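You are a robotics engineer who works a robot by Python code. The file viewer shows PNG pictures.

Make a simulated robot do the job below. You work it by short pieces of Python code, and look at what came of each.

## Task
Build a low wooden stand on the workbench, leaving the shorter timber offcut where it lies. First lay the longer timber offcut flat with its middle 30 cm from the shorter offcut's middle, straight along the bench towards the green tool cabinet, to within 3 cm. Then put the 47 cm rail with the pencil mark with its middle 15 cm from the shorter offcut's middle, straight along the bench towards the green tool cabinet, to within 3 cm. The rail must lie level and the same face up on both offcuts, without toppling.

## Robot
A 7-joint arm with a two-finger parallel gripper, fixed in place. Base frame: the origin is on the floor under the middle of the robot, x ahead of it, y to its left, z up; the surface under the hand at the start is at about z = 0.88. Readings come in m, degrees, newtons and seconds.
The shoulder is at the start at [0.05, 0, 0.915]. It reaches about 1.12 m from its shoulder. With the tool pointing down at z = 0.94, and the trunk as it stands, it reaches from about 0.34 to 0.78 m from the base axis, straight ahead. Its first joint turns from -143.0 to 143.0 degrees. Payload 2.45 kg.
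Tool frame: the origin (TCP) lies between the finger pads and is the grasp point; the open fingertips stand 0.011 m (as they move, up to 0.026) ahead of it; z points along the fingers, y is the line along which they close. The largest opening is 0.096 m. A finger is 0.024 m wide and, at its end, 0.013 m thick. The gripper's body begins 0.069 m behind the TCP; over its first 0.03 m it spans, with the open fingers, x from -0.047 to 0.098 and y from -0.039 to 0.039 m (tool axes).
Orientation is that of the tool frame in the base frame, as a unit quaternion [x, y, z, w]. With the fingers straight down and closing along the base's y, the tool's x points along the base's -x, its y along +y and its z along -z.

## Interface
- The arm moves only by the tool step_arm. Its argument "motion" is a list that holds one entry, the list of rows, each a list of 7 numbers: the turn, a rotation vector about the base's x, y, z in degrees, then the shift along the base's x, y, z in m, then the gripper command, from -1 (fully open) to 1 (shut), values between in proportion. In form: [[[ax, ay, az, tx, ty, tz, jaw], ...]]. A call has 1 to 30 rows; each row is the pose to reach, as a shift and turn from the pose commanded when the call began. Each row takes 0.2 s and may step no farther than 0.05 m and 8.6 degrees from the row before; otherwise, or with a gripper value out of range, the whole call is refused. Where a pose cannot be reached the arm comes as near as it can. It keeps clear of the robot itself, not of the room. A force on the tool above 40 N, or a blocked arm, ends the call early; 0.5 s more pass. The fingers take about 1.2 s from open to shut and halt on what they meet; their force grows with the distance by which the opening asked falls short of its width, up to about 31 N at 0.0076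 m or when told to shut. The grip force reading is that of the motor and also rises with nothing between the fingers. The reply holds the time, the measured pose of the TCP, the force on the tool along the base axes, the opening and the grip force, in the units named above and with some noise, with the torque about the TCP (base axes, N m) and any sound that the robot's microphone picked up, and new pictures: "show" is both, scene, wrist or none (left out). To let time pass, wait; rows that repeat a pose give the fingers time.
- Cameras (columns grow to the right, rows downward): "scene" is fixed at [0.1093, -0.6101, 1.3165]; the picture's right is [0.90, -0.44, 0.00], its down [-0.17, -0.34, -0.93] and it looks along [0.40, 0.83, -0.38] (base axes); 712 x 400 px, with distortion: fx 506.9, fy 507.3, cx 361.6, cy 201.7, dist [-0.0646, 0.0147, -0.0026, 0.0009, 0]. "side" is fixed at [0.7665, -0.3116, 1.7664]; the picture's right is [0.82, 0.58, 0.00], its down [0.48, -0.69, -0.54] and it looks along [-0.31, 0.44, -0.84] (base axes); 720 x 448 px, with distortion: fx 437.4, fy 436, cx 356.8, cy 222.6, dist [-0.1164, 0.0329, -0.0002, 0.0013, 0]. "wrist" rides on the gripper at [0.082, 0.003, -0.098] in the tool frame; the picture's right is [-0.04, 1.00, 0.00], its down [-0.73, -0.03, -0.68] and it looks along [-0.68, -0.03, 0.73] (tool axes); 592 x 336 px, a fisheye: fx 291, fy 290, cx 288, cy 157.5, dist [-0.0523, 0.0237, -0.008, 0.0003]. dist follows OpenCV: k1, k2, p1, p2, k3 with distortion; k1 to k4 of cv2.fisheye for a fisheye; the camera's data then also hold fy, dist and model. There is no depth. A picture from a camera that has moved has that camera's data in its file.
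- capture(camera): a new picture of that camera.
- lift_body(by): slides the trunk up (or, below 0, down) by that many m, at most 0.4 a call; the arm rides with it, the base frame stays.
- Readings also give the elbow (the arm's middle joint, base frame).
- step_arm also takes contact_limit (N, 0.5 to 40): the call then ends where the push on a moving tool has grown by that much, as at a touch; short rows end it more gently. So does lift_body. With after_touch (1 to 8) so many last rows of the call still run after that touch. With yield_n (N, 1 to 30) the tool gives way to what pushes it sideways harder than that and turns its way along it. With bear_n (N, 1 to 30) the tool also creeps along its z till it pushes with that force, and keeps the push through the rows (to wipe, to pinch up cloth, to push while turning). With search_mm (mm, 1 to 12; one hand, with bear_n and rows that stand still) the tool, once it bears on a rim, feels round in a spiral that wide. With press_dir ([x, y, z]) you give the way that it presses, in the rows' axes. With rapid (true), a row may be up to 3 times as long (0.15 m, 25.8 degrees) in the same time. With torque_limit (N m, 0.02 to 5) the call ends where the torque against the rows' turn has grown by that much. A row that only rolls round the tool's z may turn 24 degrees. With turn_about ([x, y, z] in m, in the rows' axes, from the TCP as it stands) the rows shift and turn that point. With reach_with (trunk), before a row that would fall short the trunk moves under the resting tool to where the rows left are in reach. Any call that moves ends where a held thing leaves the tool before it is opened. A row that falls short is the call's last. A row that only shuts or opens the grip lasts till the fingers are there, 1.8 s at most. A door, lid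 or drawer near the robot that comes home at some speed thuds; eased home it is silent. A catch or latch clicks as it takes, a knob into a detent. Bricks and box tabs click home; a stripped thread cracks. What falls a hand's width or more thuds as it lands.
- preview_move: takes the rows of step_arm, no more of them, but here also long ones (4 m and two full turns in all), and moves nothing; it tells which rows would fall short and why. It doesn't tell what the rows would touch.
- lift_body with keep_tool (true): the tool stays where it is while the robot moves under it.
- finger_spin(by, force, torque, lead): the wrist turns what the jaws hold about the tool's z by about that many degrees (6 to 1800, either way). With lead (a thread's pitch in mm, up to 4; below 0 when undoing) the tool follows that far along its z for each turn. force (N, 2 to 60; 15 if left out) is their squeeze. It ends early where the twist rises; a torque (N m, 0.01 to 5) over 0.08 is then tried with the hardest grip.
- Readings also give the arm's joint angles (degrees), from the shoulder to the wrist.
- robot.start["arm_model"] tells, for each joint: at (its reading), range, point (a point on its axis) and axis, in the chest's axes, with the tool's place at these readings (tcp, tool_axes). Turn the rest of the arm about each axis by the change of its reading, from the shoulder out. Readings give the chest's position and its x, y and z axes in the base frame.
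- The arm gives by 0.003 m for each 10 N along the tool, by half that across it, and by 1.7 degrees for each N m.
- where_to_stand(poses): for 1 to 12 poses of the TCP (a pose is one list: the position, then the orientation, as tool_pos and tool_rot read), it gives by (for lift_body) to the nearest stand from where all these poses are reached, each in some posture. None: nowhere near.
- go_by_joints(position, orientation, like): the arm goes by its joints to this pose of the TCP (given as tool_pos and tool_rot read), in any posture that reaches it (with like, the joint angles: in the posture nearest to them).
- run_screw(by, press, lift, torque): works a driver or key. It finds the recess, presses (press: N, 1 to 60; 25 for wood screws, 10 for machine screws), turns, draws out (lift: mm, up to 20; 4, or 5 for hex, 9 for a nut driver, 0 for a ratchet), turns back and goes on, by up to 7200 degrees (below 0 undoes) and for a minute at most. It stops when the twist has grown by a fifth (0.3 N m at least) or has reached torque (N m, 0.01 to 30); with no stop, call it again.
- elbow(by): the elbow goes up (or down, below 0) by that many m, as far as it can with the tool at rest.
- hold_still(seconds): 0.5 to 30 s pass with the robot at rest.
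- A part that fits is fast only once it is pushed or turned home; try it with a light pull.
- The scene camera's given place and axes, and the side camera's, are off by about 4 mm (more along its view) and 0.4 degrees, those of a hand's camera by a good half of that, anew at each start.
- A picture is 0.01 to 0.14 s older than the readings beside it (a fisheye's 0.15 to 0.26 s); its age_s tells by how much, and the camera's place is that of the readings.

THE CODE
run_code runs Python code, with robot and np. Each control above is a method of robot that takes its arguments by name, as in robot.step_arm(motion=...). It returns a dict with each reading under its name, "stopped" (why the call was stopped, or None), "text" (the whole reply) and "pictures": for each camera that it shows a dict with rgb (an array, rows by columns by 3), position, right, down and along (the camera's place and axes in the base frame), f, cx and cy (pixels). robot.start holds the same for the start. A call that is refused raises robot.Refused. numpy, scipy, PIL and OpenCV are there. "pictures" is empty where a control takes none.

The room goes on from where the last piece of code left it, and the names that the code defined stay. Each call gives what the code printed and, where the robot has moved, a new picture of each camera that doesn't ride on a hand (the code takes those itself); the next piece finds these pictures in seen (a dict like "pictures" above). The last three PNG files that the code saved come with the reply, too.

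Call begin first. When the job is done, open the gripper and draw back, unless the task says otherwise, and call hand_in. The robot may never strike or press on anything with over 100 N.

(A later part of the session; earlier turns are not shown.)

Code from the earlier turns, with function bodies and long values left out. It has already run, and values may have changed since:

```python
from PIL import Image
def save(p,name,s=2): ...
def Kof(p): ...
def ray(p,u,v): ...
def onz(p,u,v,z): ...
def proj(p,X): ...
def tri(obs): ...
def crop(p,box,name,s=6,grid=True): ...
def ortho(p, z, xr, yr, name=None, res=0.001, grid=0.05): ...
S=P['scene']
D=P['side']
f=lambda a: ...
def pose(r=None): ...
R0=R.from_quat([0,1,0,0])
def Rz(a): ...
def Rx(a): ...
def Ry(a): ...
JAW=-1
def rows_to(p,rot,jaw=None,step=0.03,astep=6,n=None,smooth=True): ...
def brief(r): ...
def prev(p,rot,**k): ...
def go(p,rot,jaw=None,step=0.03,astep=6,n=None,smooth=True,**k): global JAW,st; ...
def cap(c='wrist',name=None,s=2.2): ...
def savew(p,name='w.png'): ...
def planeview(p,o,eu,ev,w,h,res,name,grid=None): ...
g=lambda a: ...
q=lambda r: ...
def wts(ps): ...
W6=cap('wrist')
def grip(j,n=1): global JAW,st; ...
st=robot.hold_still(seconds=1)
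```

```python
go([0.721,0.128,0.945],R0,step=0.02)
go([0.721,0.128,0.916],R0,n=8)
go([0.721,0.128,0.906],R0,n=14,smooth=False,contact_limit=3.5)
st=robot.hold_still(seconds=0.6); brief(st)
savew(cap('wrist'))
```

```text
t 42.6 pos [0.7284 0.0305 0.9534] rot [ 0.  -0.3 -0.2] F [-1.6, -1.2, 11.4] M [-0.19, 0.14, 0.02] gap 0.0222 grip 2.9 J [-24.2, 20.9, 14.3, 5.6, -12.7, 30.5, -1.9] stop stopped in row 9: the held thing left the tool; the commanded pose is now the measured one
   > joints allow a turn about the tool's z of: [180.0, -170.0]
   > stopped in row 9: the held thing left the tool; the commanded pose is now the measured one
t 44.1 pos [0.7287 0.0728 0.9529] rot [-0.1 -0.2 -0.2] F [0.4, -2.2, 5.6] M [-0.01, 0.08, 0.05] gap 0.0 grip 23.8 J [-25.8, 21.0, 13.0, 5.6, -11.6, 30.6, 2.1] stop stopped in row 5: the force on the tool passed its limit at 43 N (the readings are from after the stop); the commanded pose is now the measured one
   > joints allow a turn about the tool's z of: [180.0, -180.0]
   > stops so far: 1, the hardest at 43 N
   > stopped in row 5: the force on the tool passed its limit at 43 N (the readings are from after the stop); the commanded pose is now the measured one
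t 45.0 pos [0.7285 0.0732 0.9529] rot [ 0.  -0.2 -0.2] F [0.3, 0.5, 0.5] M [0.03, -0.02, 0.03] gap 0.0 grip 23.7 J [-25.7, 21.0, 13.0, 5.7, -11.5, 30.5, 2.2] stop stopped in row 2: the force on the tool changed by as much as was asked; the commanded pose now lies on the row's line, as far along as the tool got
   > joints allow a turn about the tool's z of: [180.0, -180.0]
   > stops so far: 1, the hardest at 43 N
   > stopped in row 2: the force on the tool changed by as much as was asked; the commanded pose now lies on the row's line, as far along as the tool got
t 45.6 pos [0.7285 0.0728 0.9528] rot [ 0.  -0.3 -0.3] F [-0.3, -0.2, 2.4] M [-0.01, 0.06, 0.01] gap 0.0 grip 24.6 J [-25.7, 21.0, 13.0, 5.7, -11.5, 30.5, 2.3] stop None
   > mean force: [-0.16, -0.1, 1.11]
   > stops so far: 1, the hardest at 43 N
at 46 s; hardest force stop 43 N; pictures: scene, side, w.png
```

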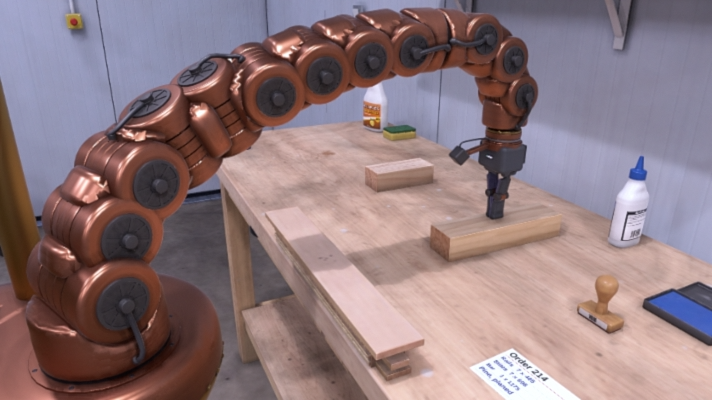

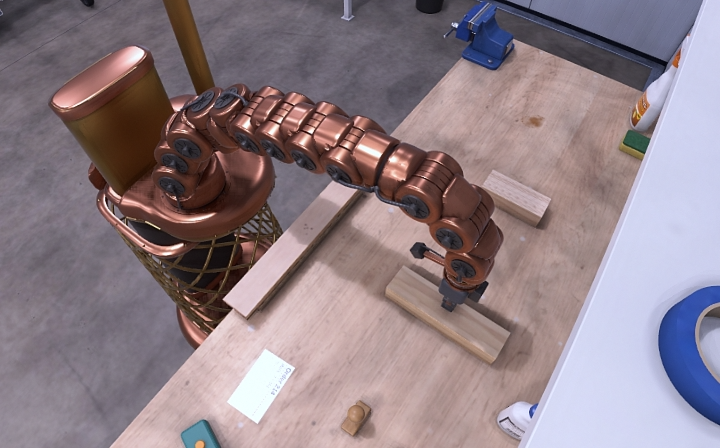

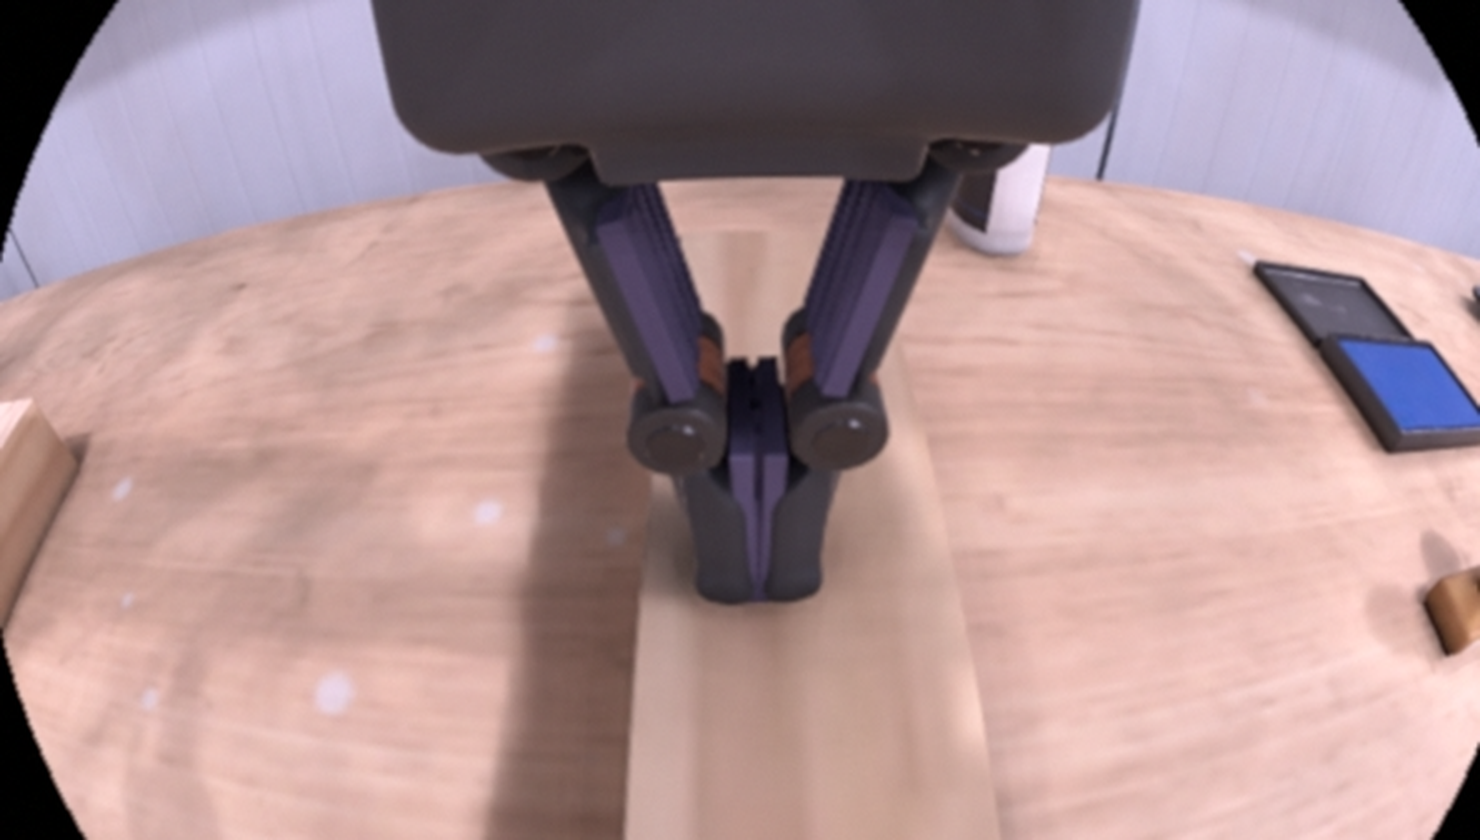

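```python
class Halt(Exception): pass
def gos(*a,**k):
    r=go(*a,**k)
    if r['stopped']: raise Halt(r['stopped'])
    return r
gos([0.7285,0.0728,0.985],R0,n=6)
grip(-1)
gos([0.62,0.075,1.08],R0)
W7=cap('wrist'); savew(W7)
ortho(W7,0.927,(0.55,0.92),(-0.1,0.25),'a.png',0.0005)
```

```text
t 47.3 pos [0.7266 0.0736 0.9844] rot [ 0.  -0.3 -0.3] F [0.0, 0.3, -0.1] M [0.02, 0.04, 0.02] gap 0.0 grip 23.2 J [-25.2, 20.9, 12.3, 4.5, -11.2, 32.3, 2.0] stop None
   > joints allow a turn about the tool's z of: [170.0, -180.0]
   > stops so far: 1, the hardest at 43 N
t 48.9 pos [0.7269 0.0738 0.9845] rot [-0.1  0.1  0.1] F [0.3, -0.4, -0.4] M [0.01, 0.01, -0.01] gap 0.0957 grip 0.1 J [-25.1, 21.0, 12.2, 4.2, -11.0, 32.6, 1.4] stop None
   > mean force: [0.1, 0.12, 0.0]
   > joints allow a turn about the tool's z of: [170.0, -180.0]
   > stops so far: 1, the hardest at 43 N
t 51.0 pos [0.6199 0.0728 1.0815] rot [ 0.  -0.2 -0.2] F [0.8, -0.4, -0.3] M [-0.02, 0.04, 0.01] gap 0.0957 grip 0.1 J [-23.1, 11.7, 10.8, 13.2, -17.5, 30.0, 10.5] stop None
   > joints allow a turn about the tool's z of: [160.0, -180.0]
   > stops so far: 1, the hardest at 43 N
at 51 s; pictures: scene, side, w.png, a.png
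```

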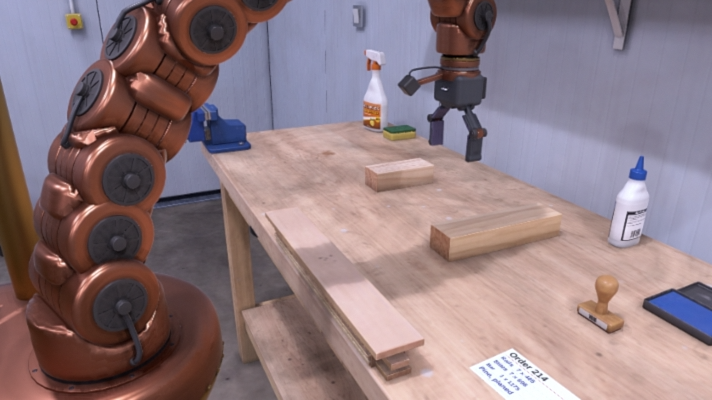

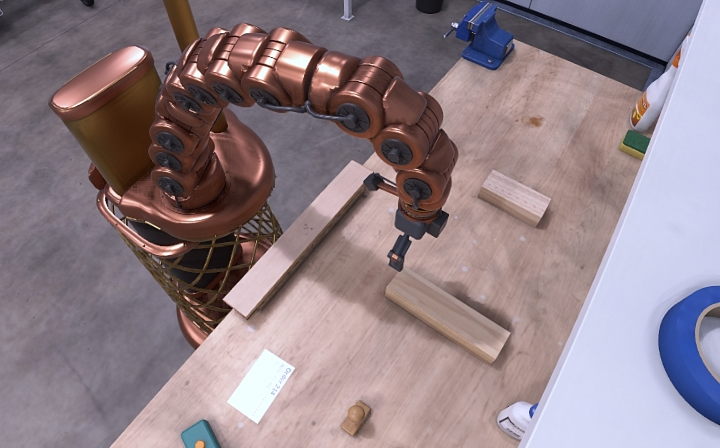

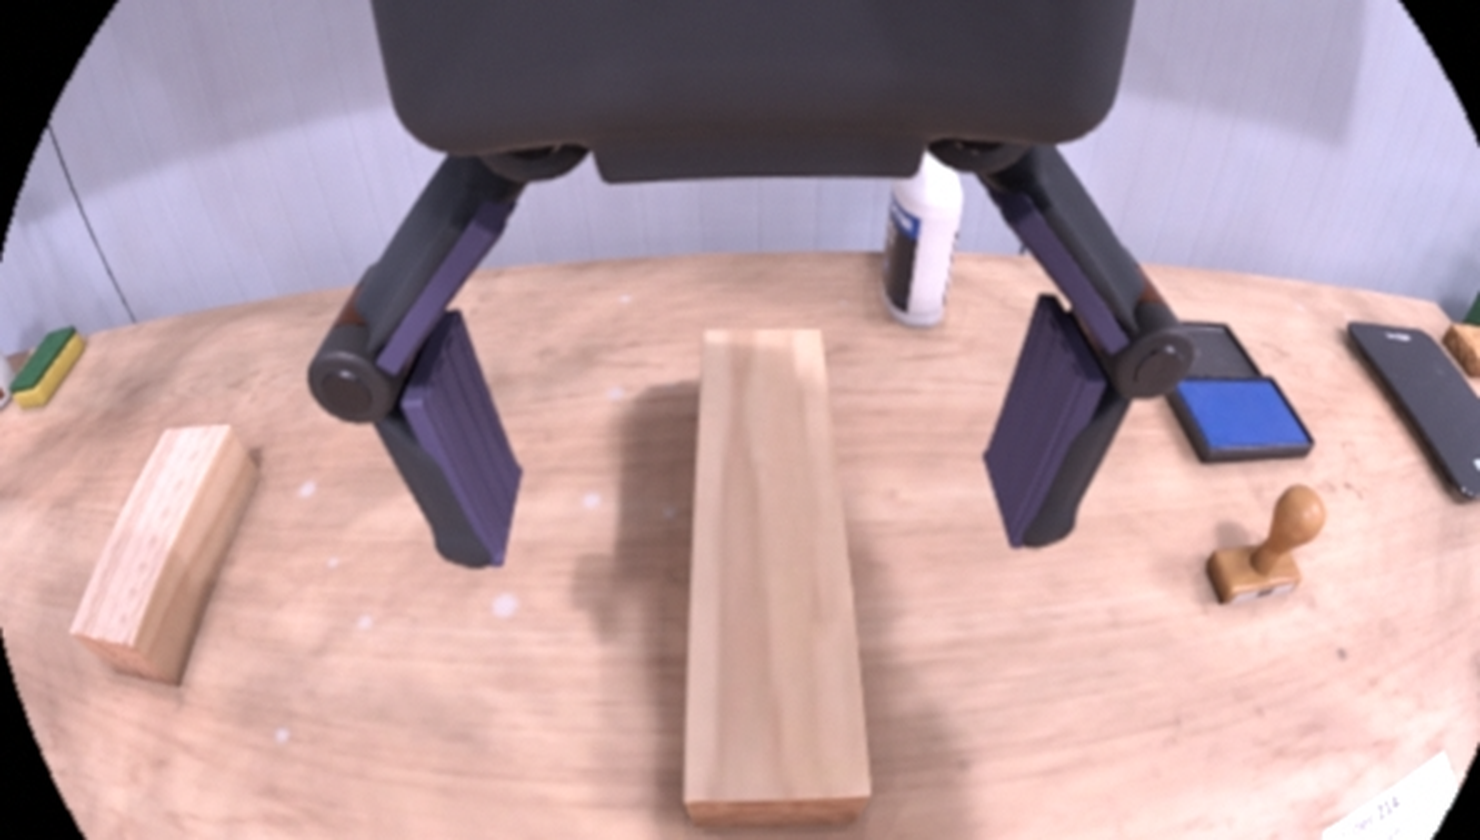

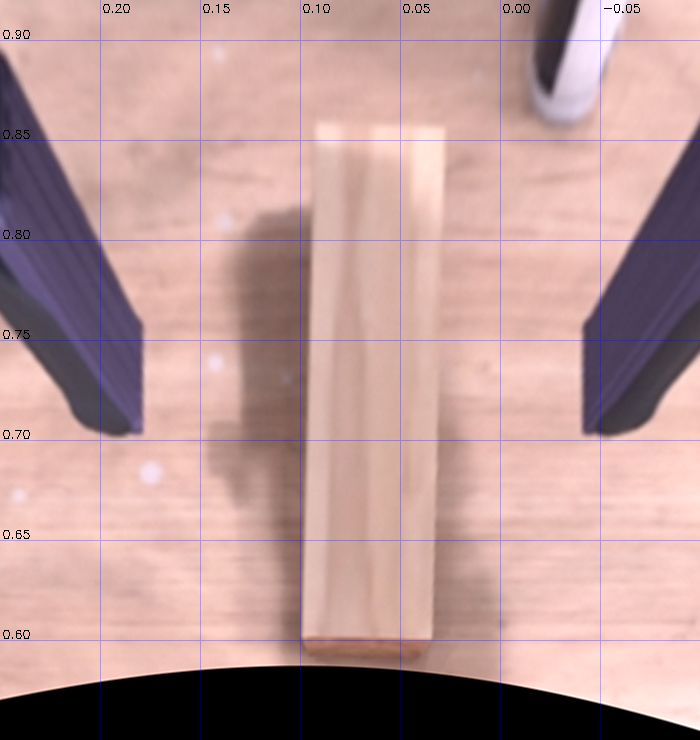

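```python
Rg=Rz(-1.4)*R0
gos([0.7295,0.0635,0.97],Rg)
gos([0.7295,0.0635,0.908],Rg,contact_limit=6,n=10)
grip(1,4)
zg=st['tool_pos'][2]
A=cap('wrist')
gos([0.7295,0.0635,0.918],Rg,n=6)
for i in range(3):
    st=robot.hold_still(seconds=1); brief(st)
B=cap('wrist')
Image.fromarray(np.vstack([A['rgb'][::-1,::-1],B['rgb'][::-1,::-1]])).resize((1184,1344),Image.LANCZOS).save('w.png')
```

```text
t 53.1 pos [0.7307 0.0656 0.9687] rot [ 0.1  0.2 -1.1] F [0.5, 1.0, 0.2] M [-0.02, 0.0, 0.01] gap 0.0957 grip 0.1 J [-23.7, 21.3, 12.0, 4.6, -10.2, 31.9, 2.1] stop None
   > joints allow a turn about the tool's z of: [170.0, -180.0]
   > stops so far: 1, the hardest at 43 N
t 56.2 pos [0.7292 0.0624 0.9067] rot [-0.2 -0.1 -1.6] F [0.8, 0.3, 0.6] M [0.0, 0.01, -0.01] gap 0.0957 grip 0.1 J [-23.7, 21.6, 12.7, 7.2, -10.8, 28.0, 3.2] stop None
   > joints allow a turn about the tool's z of: [180.0, -180.0]
   > stops so far: 1, the hardest at 43 N
t 58.0 pos [0.7287 0.0625 0.907 ] rot [-0.1 -0.1 -1.6] F [0.2, 0.1, 0.6] M [0.22, 0.29, -0.02] gap 0.066 grip 30.2 J [-25.8, 21.7, 14.1, 6.9, -11.7, 28.3, 2.6] stop None
   > mean force: [0.62, 0.56, 0.73]
   > joints allow a turn about the tool's z of: [180.0, -180.0]
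   > stops so far: 1, the hardest at 43 N
t 59.6 pos [0.7291 0.0631 0.9178] rot [-0.1 -0.1 -1.6] F [0.2, -0.2, -4.7] M [-0.01, -0.04, 0.01] gap 0.066 grip 30.3 J [-25.7, 21.6, 13.8, 6.5, -11.6, 28.9, 2.6] stop None
   > joints allow a turn about the tool's z of: [180.0, -180.0]
   > stops so far: 1, the hardest at 43 N
t 60.6 pos [0.7293 0.0631 0.9177] rot [-0.1 -0.1 -1.6] F [0.7, -0.1, -4.6] M [0.0, -0.02, 0.03] gap 0.066 grip 30.2 J [-25.7, 21.6, 13.8, 6.5, -11.6, 28.9, 2.6] stop None
   > mean force: [-0.03, 0.11, -4.05]
   > stops so far: 1, the hardest at 43 N
t 61.6 pos [0.7293 0.0631 0.9177] rot [-0.1 -0.1 -1.6] F [-0.2, 1.5, -5.0] M [0.01, -0.02, 0.0] gap 0.066 grip 30.4 J [-25.7, 21.6, 13.8, 6.5, -11.6, 28.9, 2.6] stop None
   > mean force: [-0.1, -0.01, -3.93]
   > stops so far: 1, the hardest at 43 N
t 62.6 pos [0.7293 0.0631 0.9177] rot [-0.1 -0.1 -1.6] F [-0.1, 0.4, -4.2] M [0.01, -0.01, 0.01] gap 0.066 grip 30.1 J [-25.7, 21.6, 13.8, 6.5, -11.6, 28.9, 2.6] stop None
   > mean force: [0.16, -0.02, -4.05]
   > stops so far: 1, the hardest at 43 N
at 63 s; pictures: scene, side, w.png
```

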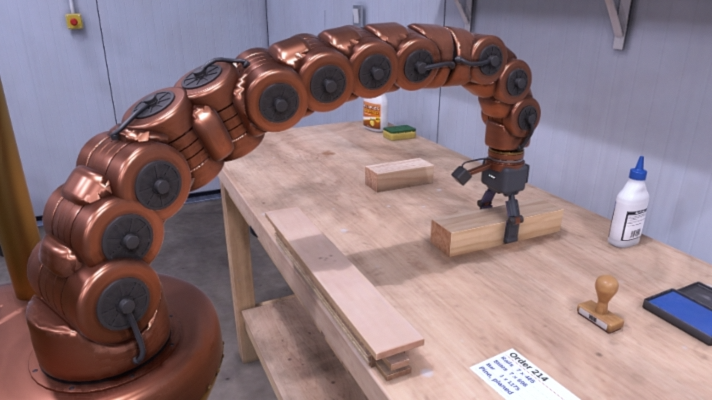

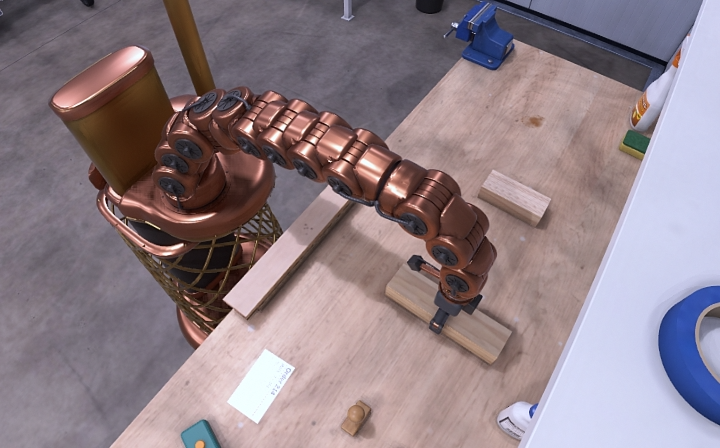

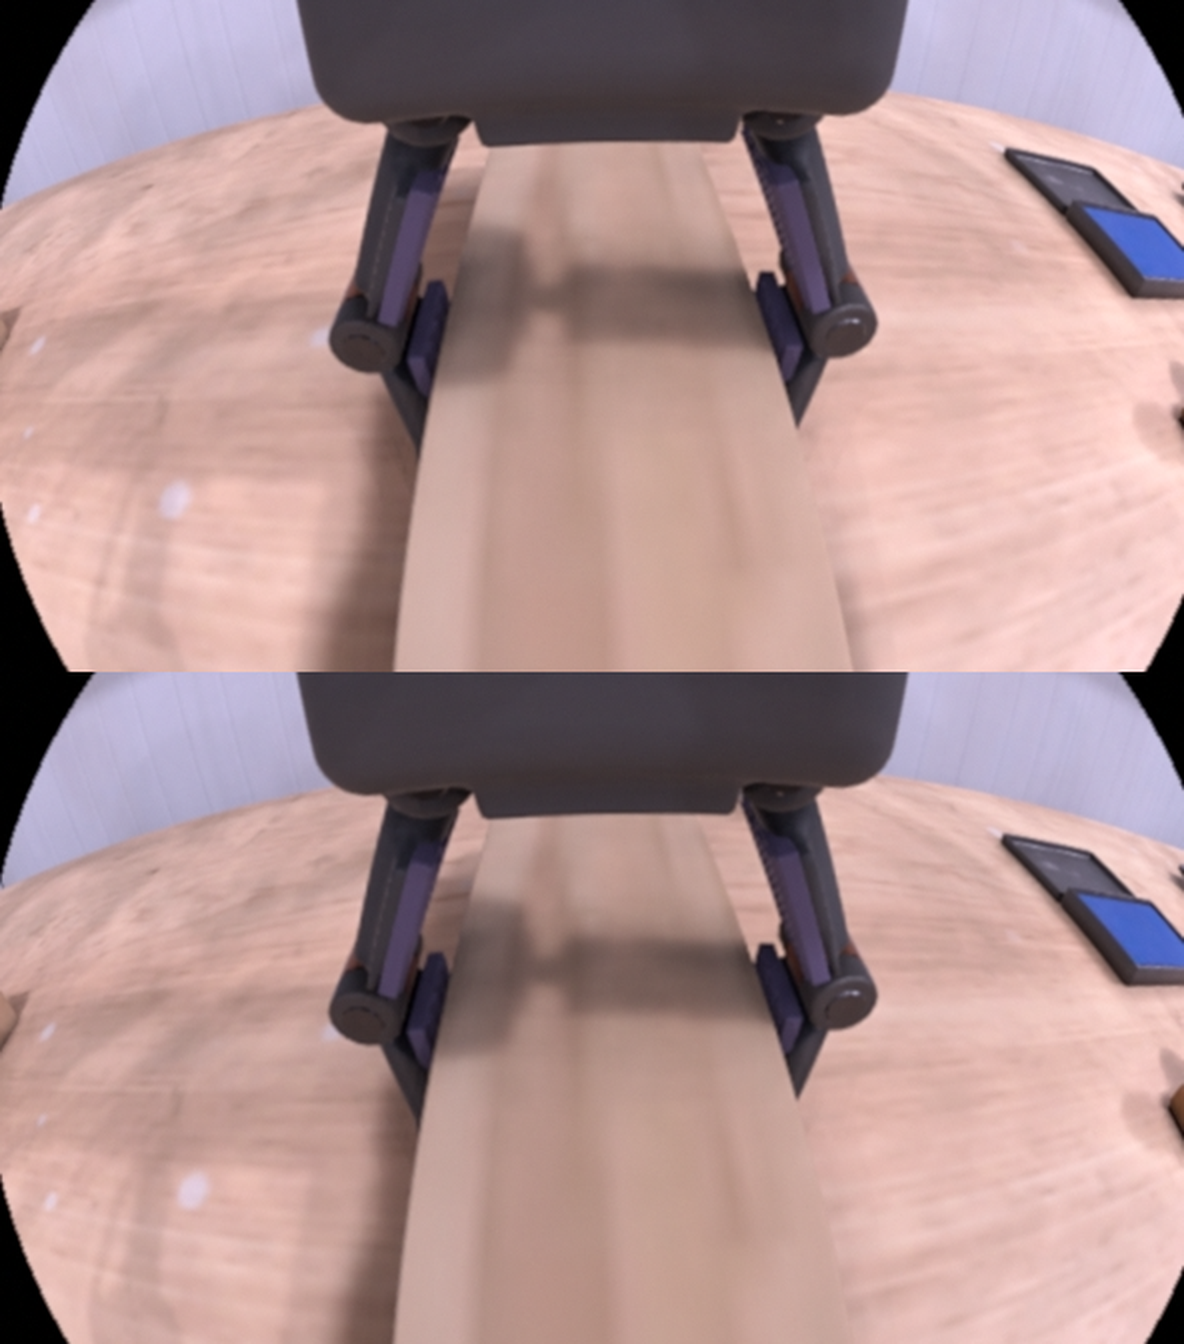

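```python
gos([0.7215,0.128,0.917],R0,n=20)
go([0.7215,0.128,0.904],R0,n=18,smooth=False,contact_limit=4)
st=robot.hold_still(seconds=0.6); brief(st)
```

```text
t 67.1 pos [0.7212 0.1286 0.9175] rot [0.2 0.3 0.2] F [-0.6, 0.7, -4.8] M [0.01, 0.02, 0.03] gap 0.066 grip 29.9 J [-28.2, 21.7, 11.9, 6.6, -9.6, 29.0, 6.7] stop None
   > joints allow a turn about the tool's z of: [170.0, -180.0]
   > stops so far: 1, the hardest at 43 N
t 71.1 pos [0.7216 0.1272 0.9082] rot [ 0.  -0.2  0.1] F [0.3, -0.8, -2.7] M [-0.01, -0.14, -0.02] gap 0.066 grip 30.0 J [-28.1, 21.6, 11.9, 7.2, -10.0, 28.1, 7.1] stop stopped in row 18: the force on the tool changed by as much as was asked; the commanded pose now lies on the row's line, as far along as the tool got
   > joints allow a turn about the tool's z of: [170.0, -180.0]
   > stops so far: 1, the hardest at 43 N
   > stopped in row 18: the force on the tool changed by as much as was asked; the commanded pose now lies on the row's line, as far along as the tool got
t 71.7 pos [0.7216 0.1272 0.9083] rot [ 0.  -0.3  0.1] F [0.7, 0.0, -1.9] M [-0.03, -0.13, 0.02] gap 0.066 grip 30.7 J [-28.1, 21.6, 11.9, 7.2, -10.0, 28.1, 7.1] stop None
   > mean force: [-0.25, -0.23, -2.24]
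   > stops so far: 1, the hardest at 43 N
at 72 s; pictures: scene, side
```

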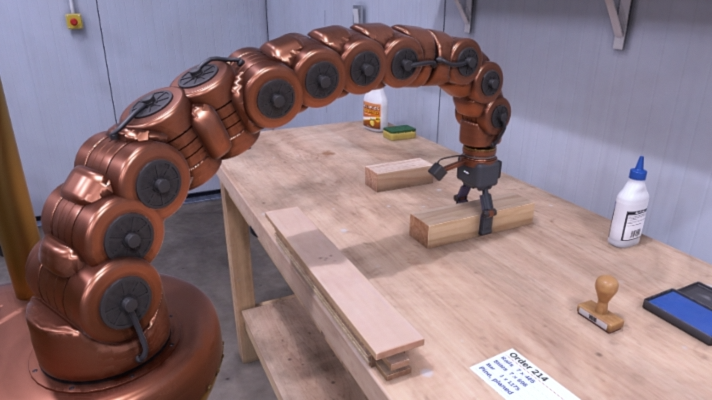

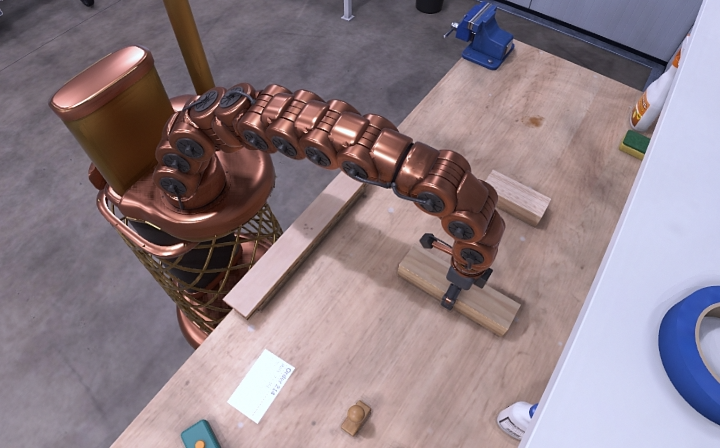

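```python
def rel(d,jaw=None,n=1,rv=(0,0,0),**k):
    global st,JAW
    if jaw is not None: JAW=jaw
    st=robot.step_arm(motion=[[[*map(float,np.array(rv)*(i+1)/n),*map(float,np.array(d)*(i+1)/n),float(JAW)] for i in range(n)]],**k); brief(st); return st
rel([0,0,-0.001],n=3)
st=robot.hold_still(seconds=0.6); brief(st)
grip(-1)
gos([0.7215,0.128,0.98],R0,n=8)
gos([0.58,0.27,1.10],R0)
W8=cap('wrist'); savew(W8)
ortho(W8,0.927,(0.55,0.92),(0.0,0.55),'a.png',0.0005)
```

```text
t 72.4 pos [0.7217 0.1272 0.9082] rot [ 0.  -0.3  0.1] F [0.2, 0.0, -1.7] M [-0.02, -0.19, -0.06] gap 0.066 grip 30.1 J [-28.1, 21.6, 11.9, 7.3, -10.0, 28.0, 7.2] stop None
   > joints allow a turn about the tool's z of: [170.0, -180.0]
   > stops so far: 1, the hardest at 43 N
t 73.0 pos [0.7216 0.1272 0.9082] rot [ 0.  -0.3  0.1] F [-0.1, 1.0, -2.8] M [-0.04, -0.24, -0.04] gap 0.066 grip 30.2 J [-28.1, 21.6, 11.9, 7.2, -10.0, 28.0, 7.1] stop None
   > mean force: [0.08, 0.06, -2.04]
   > stops so far: 1, the hardest at 43 N
t 74.0 pos [0.7221 0.1282 0.9067] rot [ 0.  -0.3  0.1] F [-0.6, 0.4, 1.1] M [0.01, -0.02, 0.0] gap 0.0958 grip 0.0 J [-28.0, 21.6, 11.9, 7.3, -10.1, 27.9, 7.1] stop None
   > mean force: [-0.02, 0.12, -0.49]
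   > joints allow a turn about the tool's z of: [170.0, -180.0]
   > stops so far: 1, the hardest at 43 N
t 75.9 pos [0.7212 0.1283 0.9808] rot [-0.2  0.1 -0.3] F [-0.1, 0.3, -0.3] M [0.01, 0.0, -0.02] gap 0.0958 grip 0.0 J [-27.2, 21.1, 10.6, 4.5, -9.6, 32.4, 7.3] stop None
   > joints allow a turn about the tool's z of: [170.0, -190.0]
   > stops so far: 1, the hardest at 43 N
t 78.8 pos [0.5808 0.2702 1.0997] rot [ 0.2 -0.2  0. ] F [-0.2, -0.5, -0.3] M [0.03, -0.01, 0.0] gap 0.0958 grip 0.1 J [-34.6, 13.2, 5.0, 10.9, -7.5, 31.9, 27.3] stop None
   > joints allow a turn about the tool's z of: [140.0, -190.0]
   > stops so far: 1, the hardest at 43 N
at 79 s; pictures: scene, side, w.png, a.png
```

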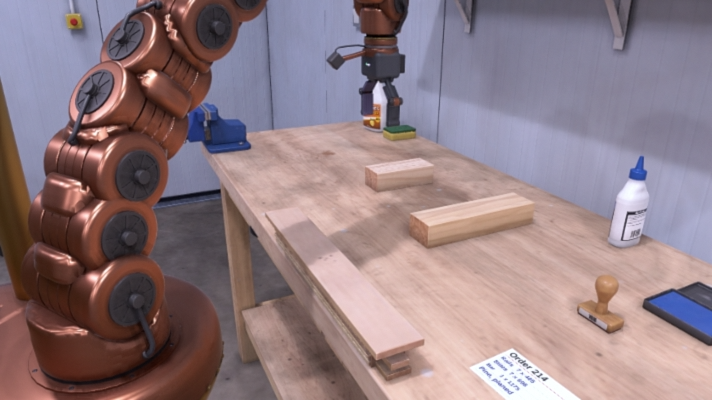

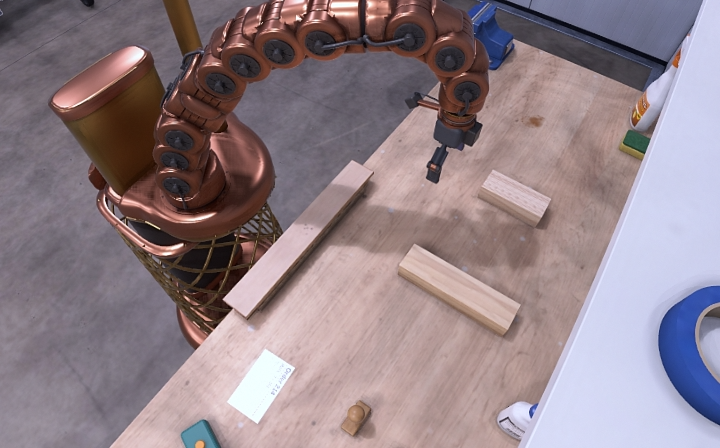

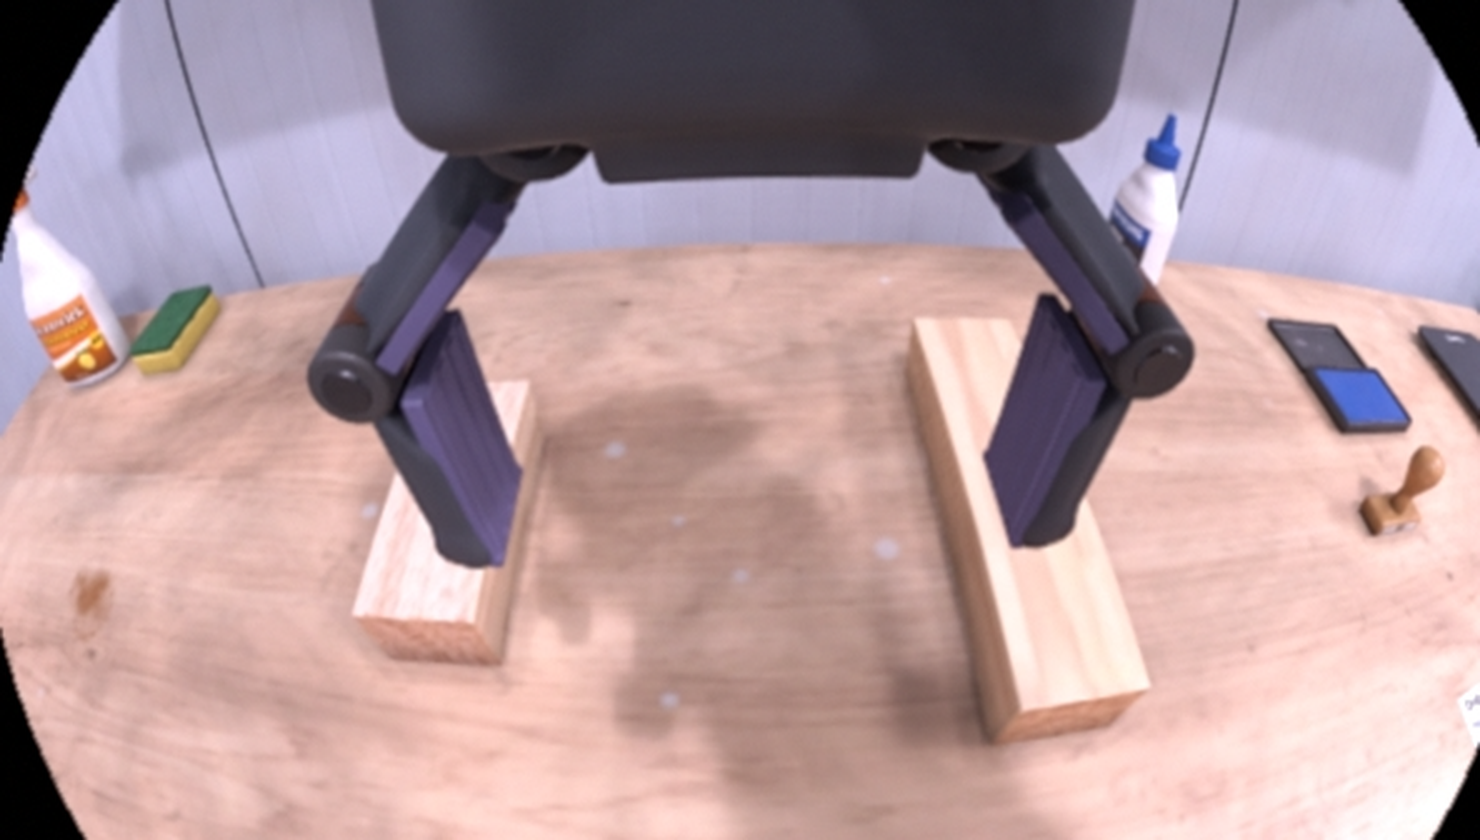

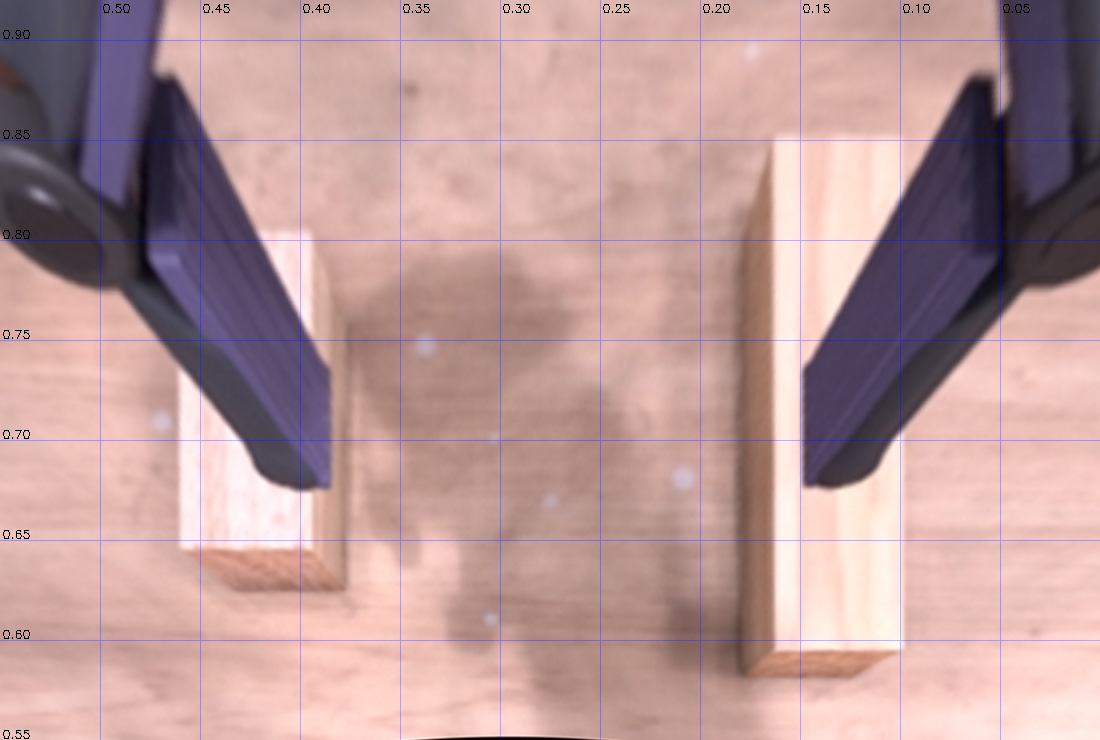

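```python
R90=Rz(90)*R0
r=prev([0.42,-0.08,1.06],R90)
if 'every row' in r['text']:
    gos([0.42,-0.08,1.06],R90)
    W9=cap('wrist'); savew(W9)
    ortho(W9,0.928,(0.28,0.48),(-0.22,0.33),'a.png',0.0004,grid=0.02)
    prev([0.372,0.048,1.0],R90)
```

```text
every row is in reach
t 83.8 pos [ 0.4194 -0.0811  1.0602] rot [-0.5  0.1 90.3] F [-0.6, 1.3, -0.2] M [-0.03, 0.03, 0.01] gap 0.0958 grip 0.1 J [-7.0, -0.7, 25.6, 26.8, -52.4, 27.1, -69.7] stop None
   > joints allow a turn about the tool's z of: [310.0, -110.0]
   > stops so far: 1, the hardest at 43 N
every row is in reach
at 84 s; pictures: scene, side, w.png, a.png
```

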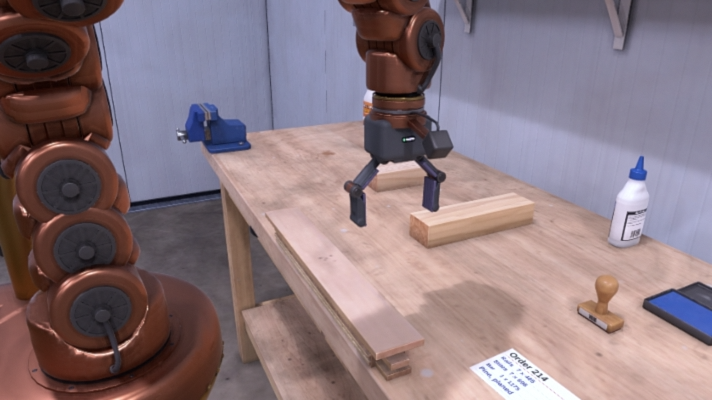

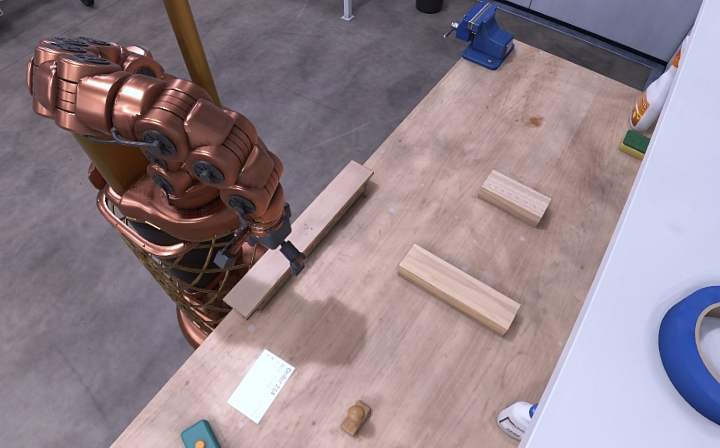

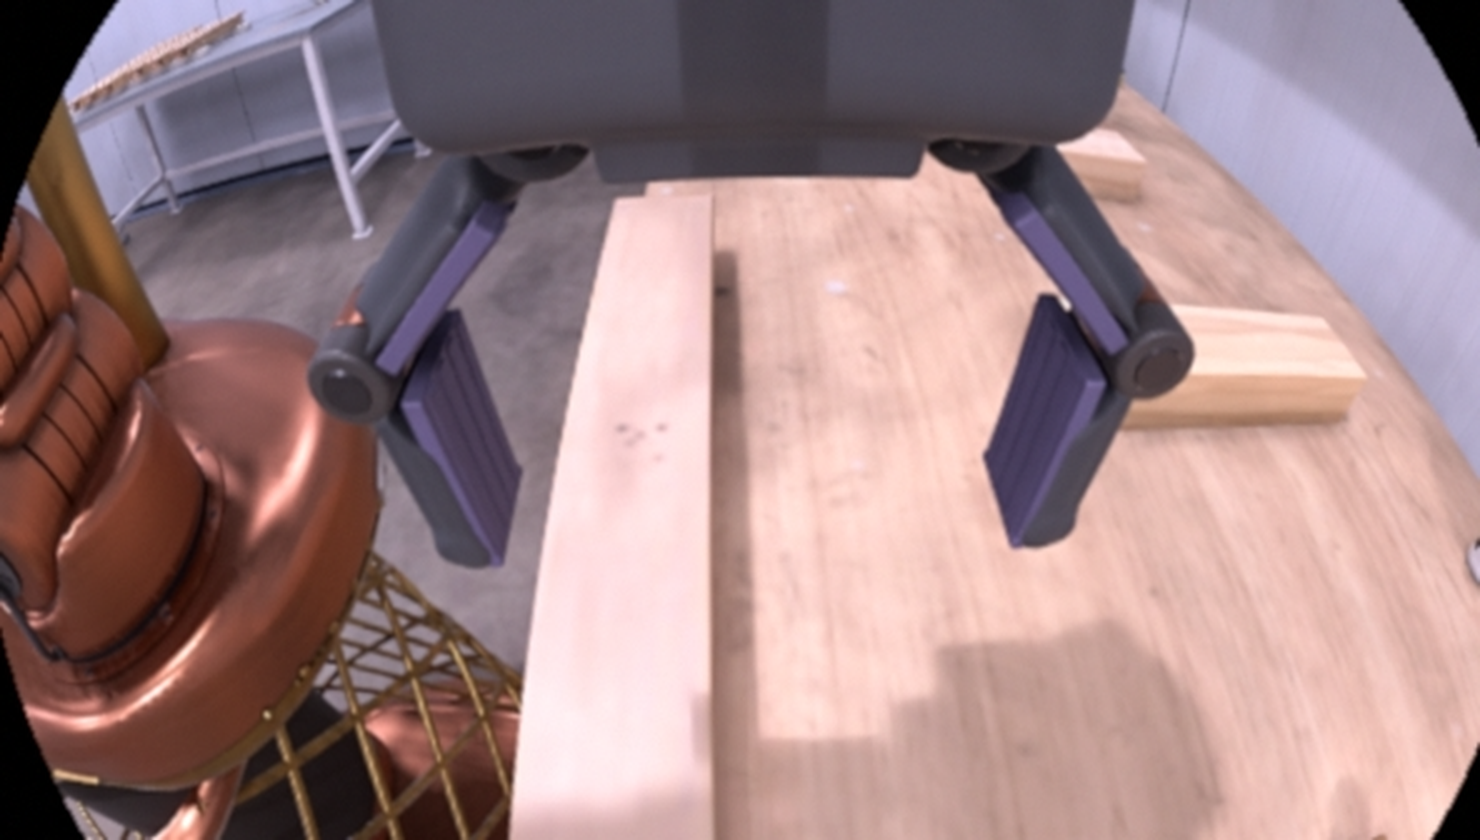

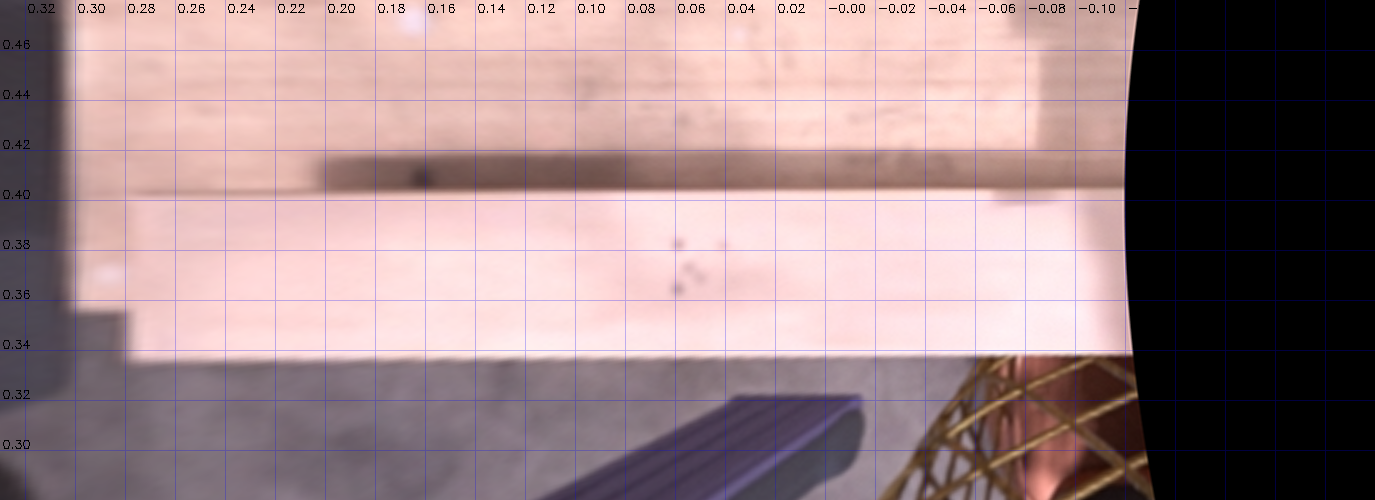

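```python
r=prev([0.370,0.047,0.975],R90)
if 'every row' in r['text']:
    gos([0.370,0.047,0.975],R90)
    st=robot.hold_still(seconds=0.5); brief(st)
    W10=cap('wrist'); savew(W10)
    ortho(W10,0.928,(0.28,0.48),(-0.05,0.33),'a.png',0.0003,grid=0.02)
    prev([0.370,0.047,0.928],R90)
```

```text
every row is in reach
t 86.0 pos [0.3692 0.0471 0.9756] rot [-0.1  0.1 90.2] F [0.2, -0.4, -0.1] M [-0.02, 0.0, 0.06] gap 0.0958 grip 0.1 J [-11.6, 0.4, 18.4, 33.8, -47.6, 18.2, -47.1] stop None
   > joints allow a turn about the tool's z of: [300.0, -130.0]
   > stops so far: 1, the hardest at 43 N
t 86.5 pos [0.3693 0.0467 0.9757] rot [-0.   0.1 90.2] F [-0.5, 0.2, -0.2] M [-0.03, 0.02, 0.02] gap 0.0958 grip 0.1 J [-11.4, 0.4, 18.5, 33.8, -47.6, 18.2, -47.2] stop None
   > mean force: [-0.13, 0.12, 0.03]
   > stops so far: 1, the hardest at 43 N
every row is in reach
at 86 s; pictures: scene, side, w.png, a.png
```

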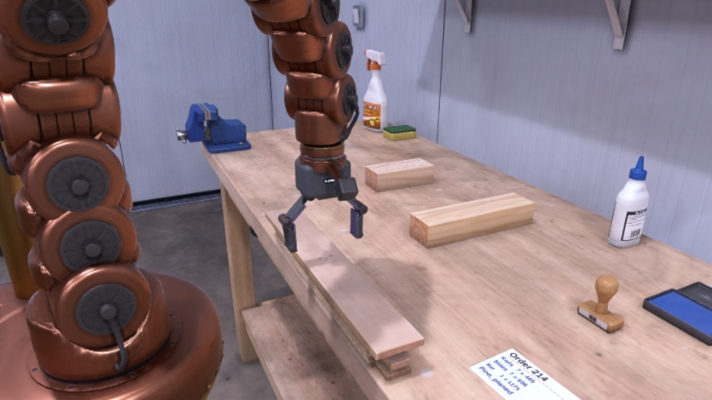

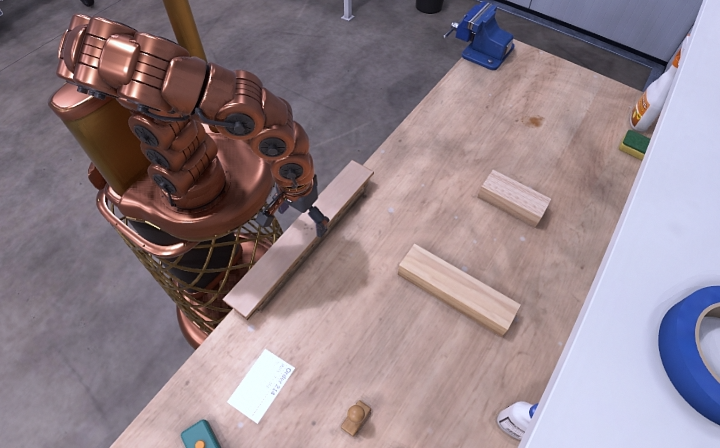

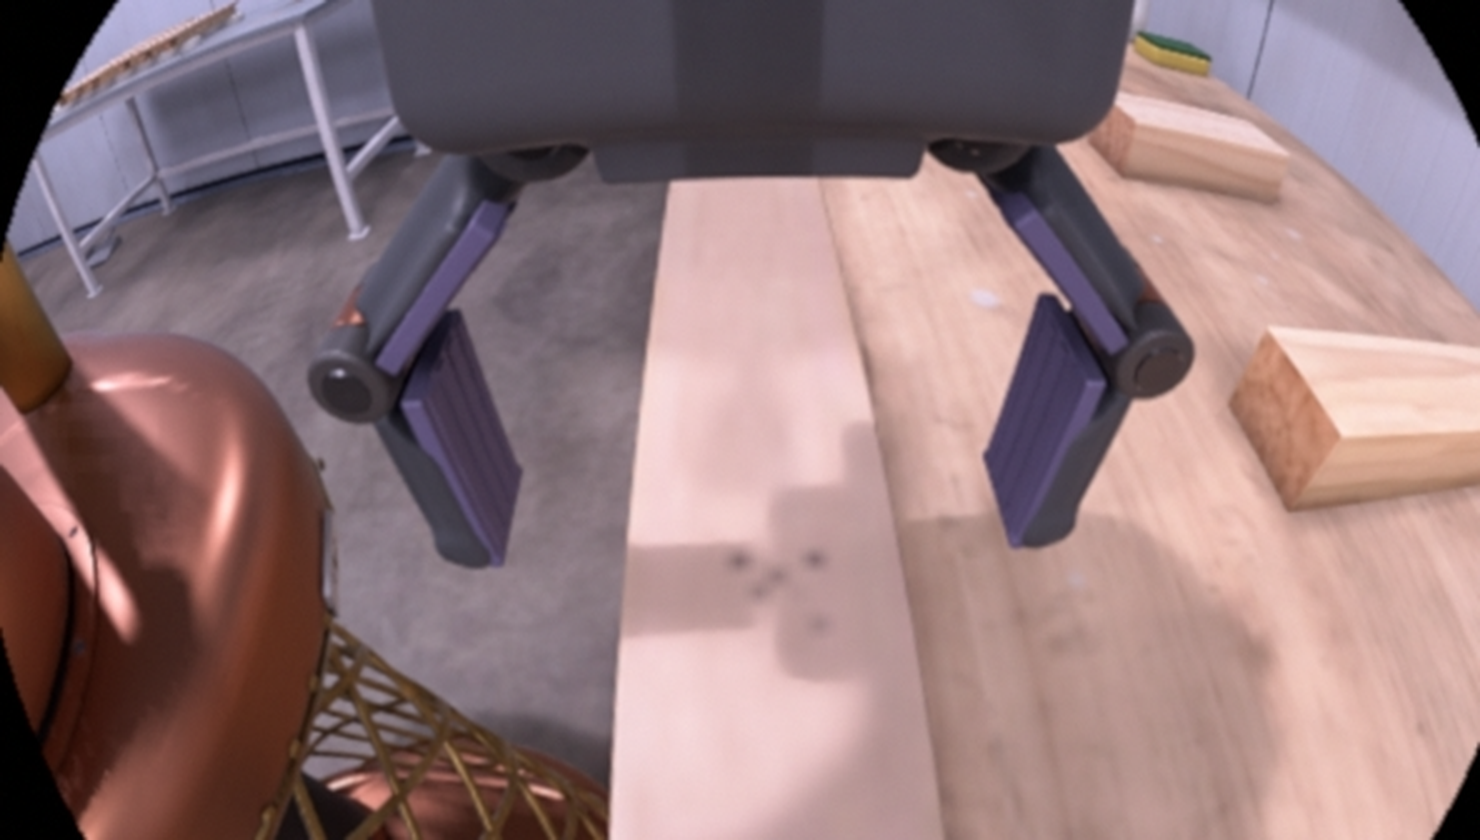

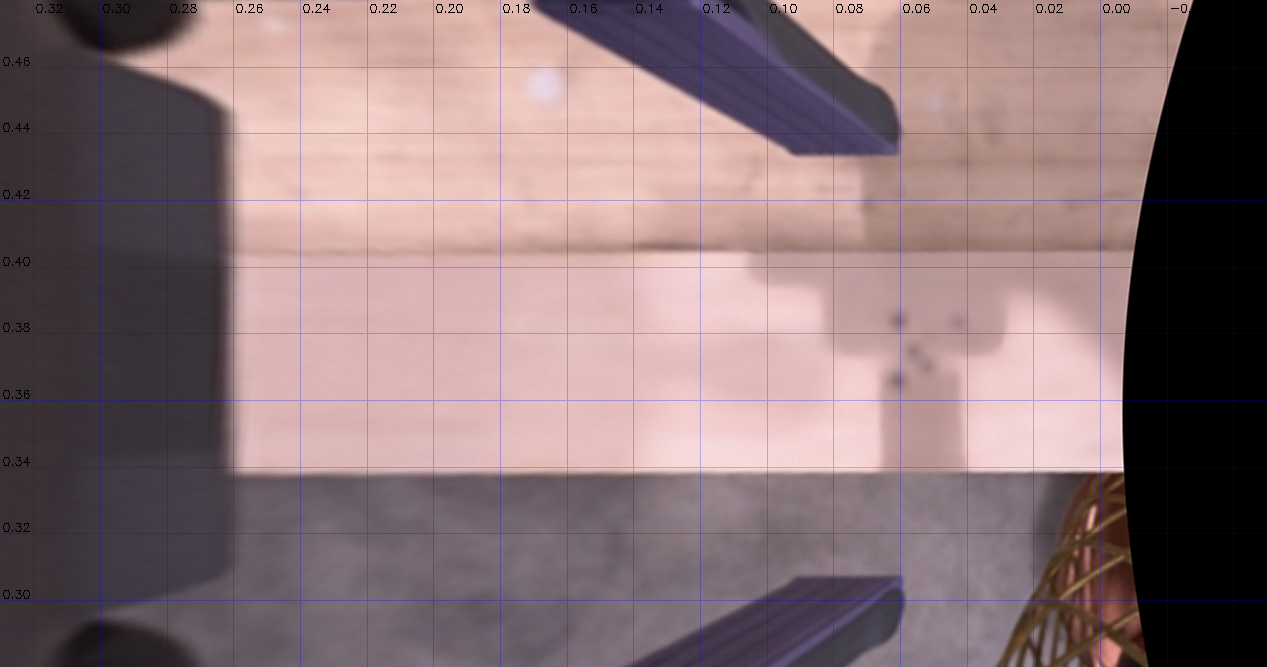

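```python
gos([0.3707,0.047,0.931],R90,n=12,contact_limit=4)
jw=lambda gap:1-2*gap/0.096
grip(jw(0.076),2)
savew(cap('wrist'))
crop(cap('scene'),(260,220,400,320),'a.png',8)
```

```text
t 89.2 pos [0.3735 0.0474 0.9293] rot [ 0.   0.  89.8] F [-0.6, 0.4, -0.1] M [-0.02, 0.01, -0.02] gap 0.0958 grip 0.0 J [-9.3, 2.4, 15.3, 35.1, -48.3, 14.1, -45.1] stop None
   > joints allow a turn about the tool's z of: [300.0, -140.0]
   > stops so far: 1, the hardest at 43 N
t 90.2 pos [0.3734 0.0475 0.9294] rot [ 0.   0.  89.8] F [-0.8, -0.3, -1.2] M [-0.05, -0.02, -0.01] gap 0.0758 grip 0.1 J [-9.3, 2.4, 15.3, 35.1, -48.3, 14.1, -45.1] stop None
   > mean force: [-0.15, -0.11, 0.07]
   > joints allow a turn about the tool's z of: [300.0, -140.0]
   > stops so far: 1, the hardest at 43 N
at 90 s; pictures: scene, side, w.png, a.png
```

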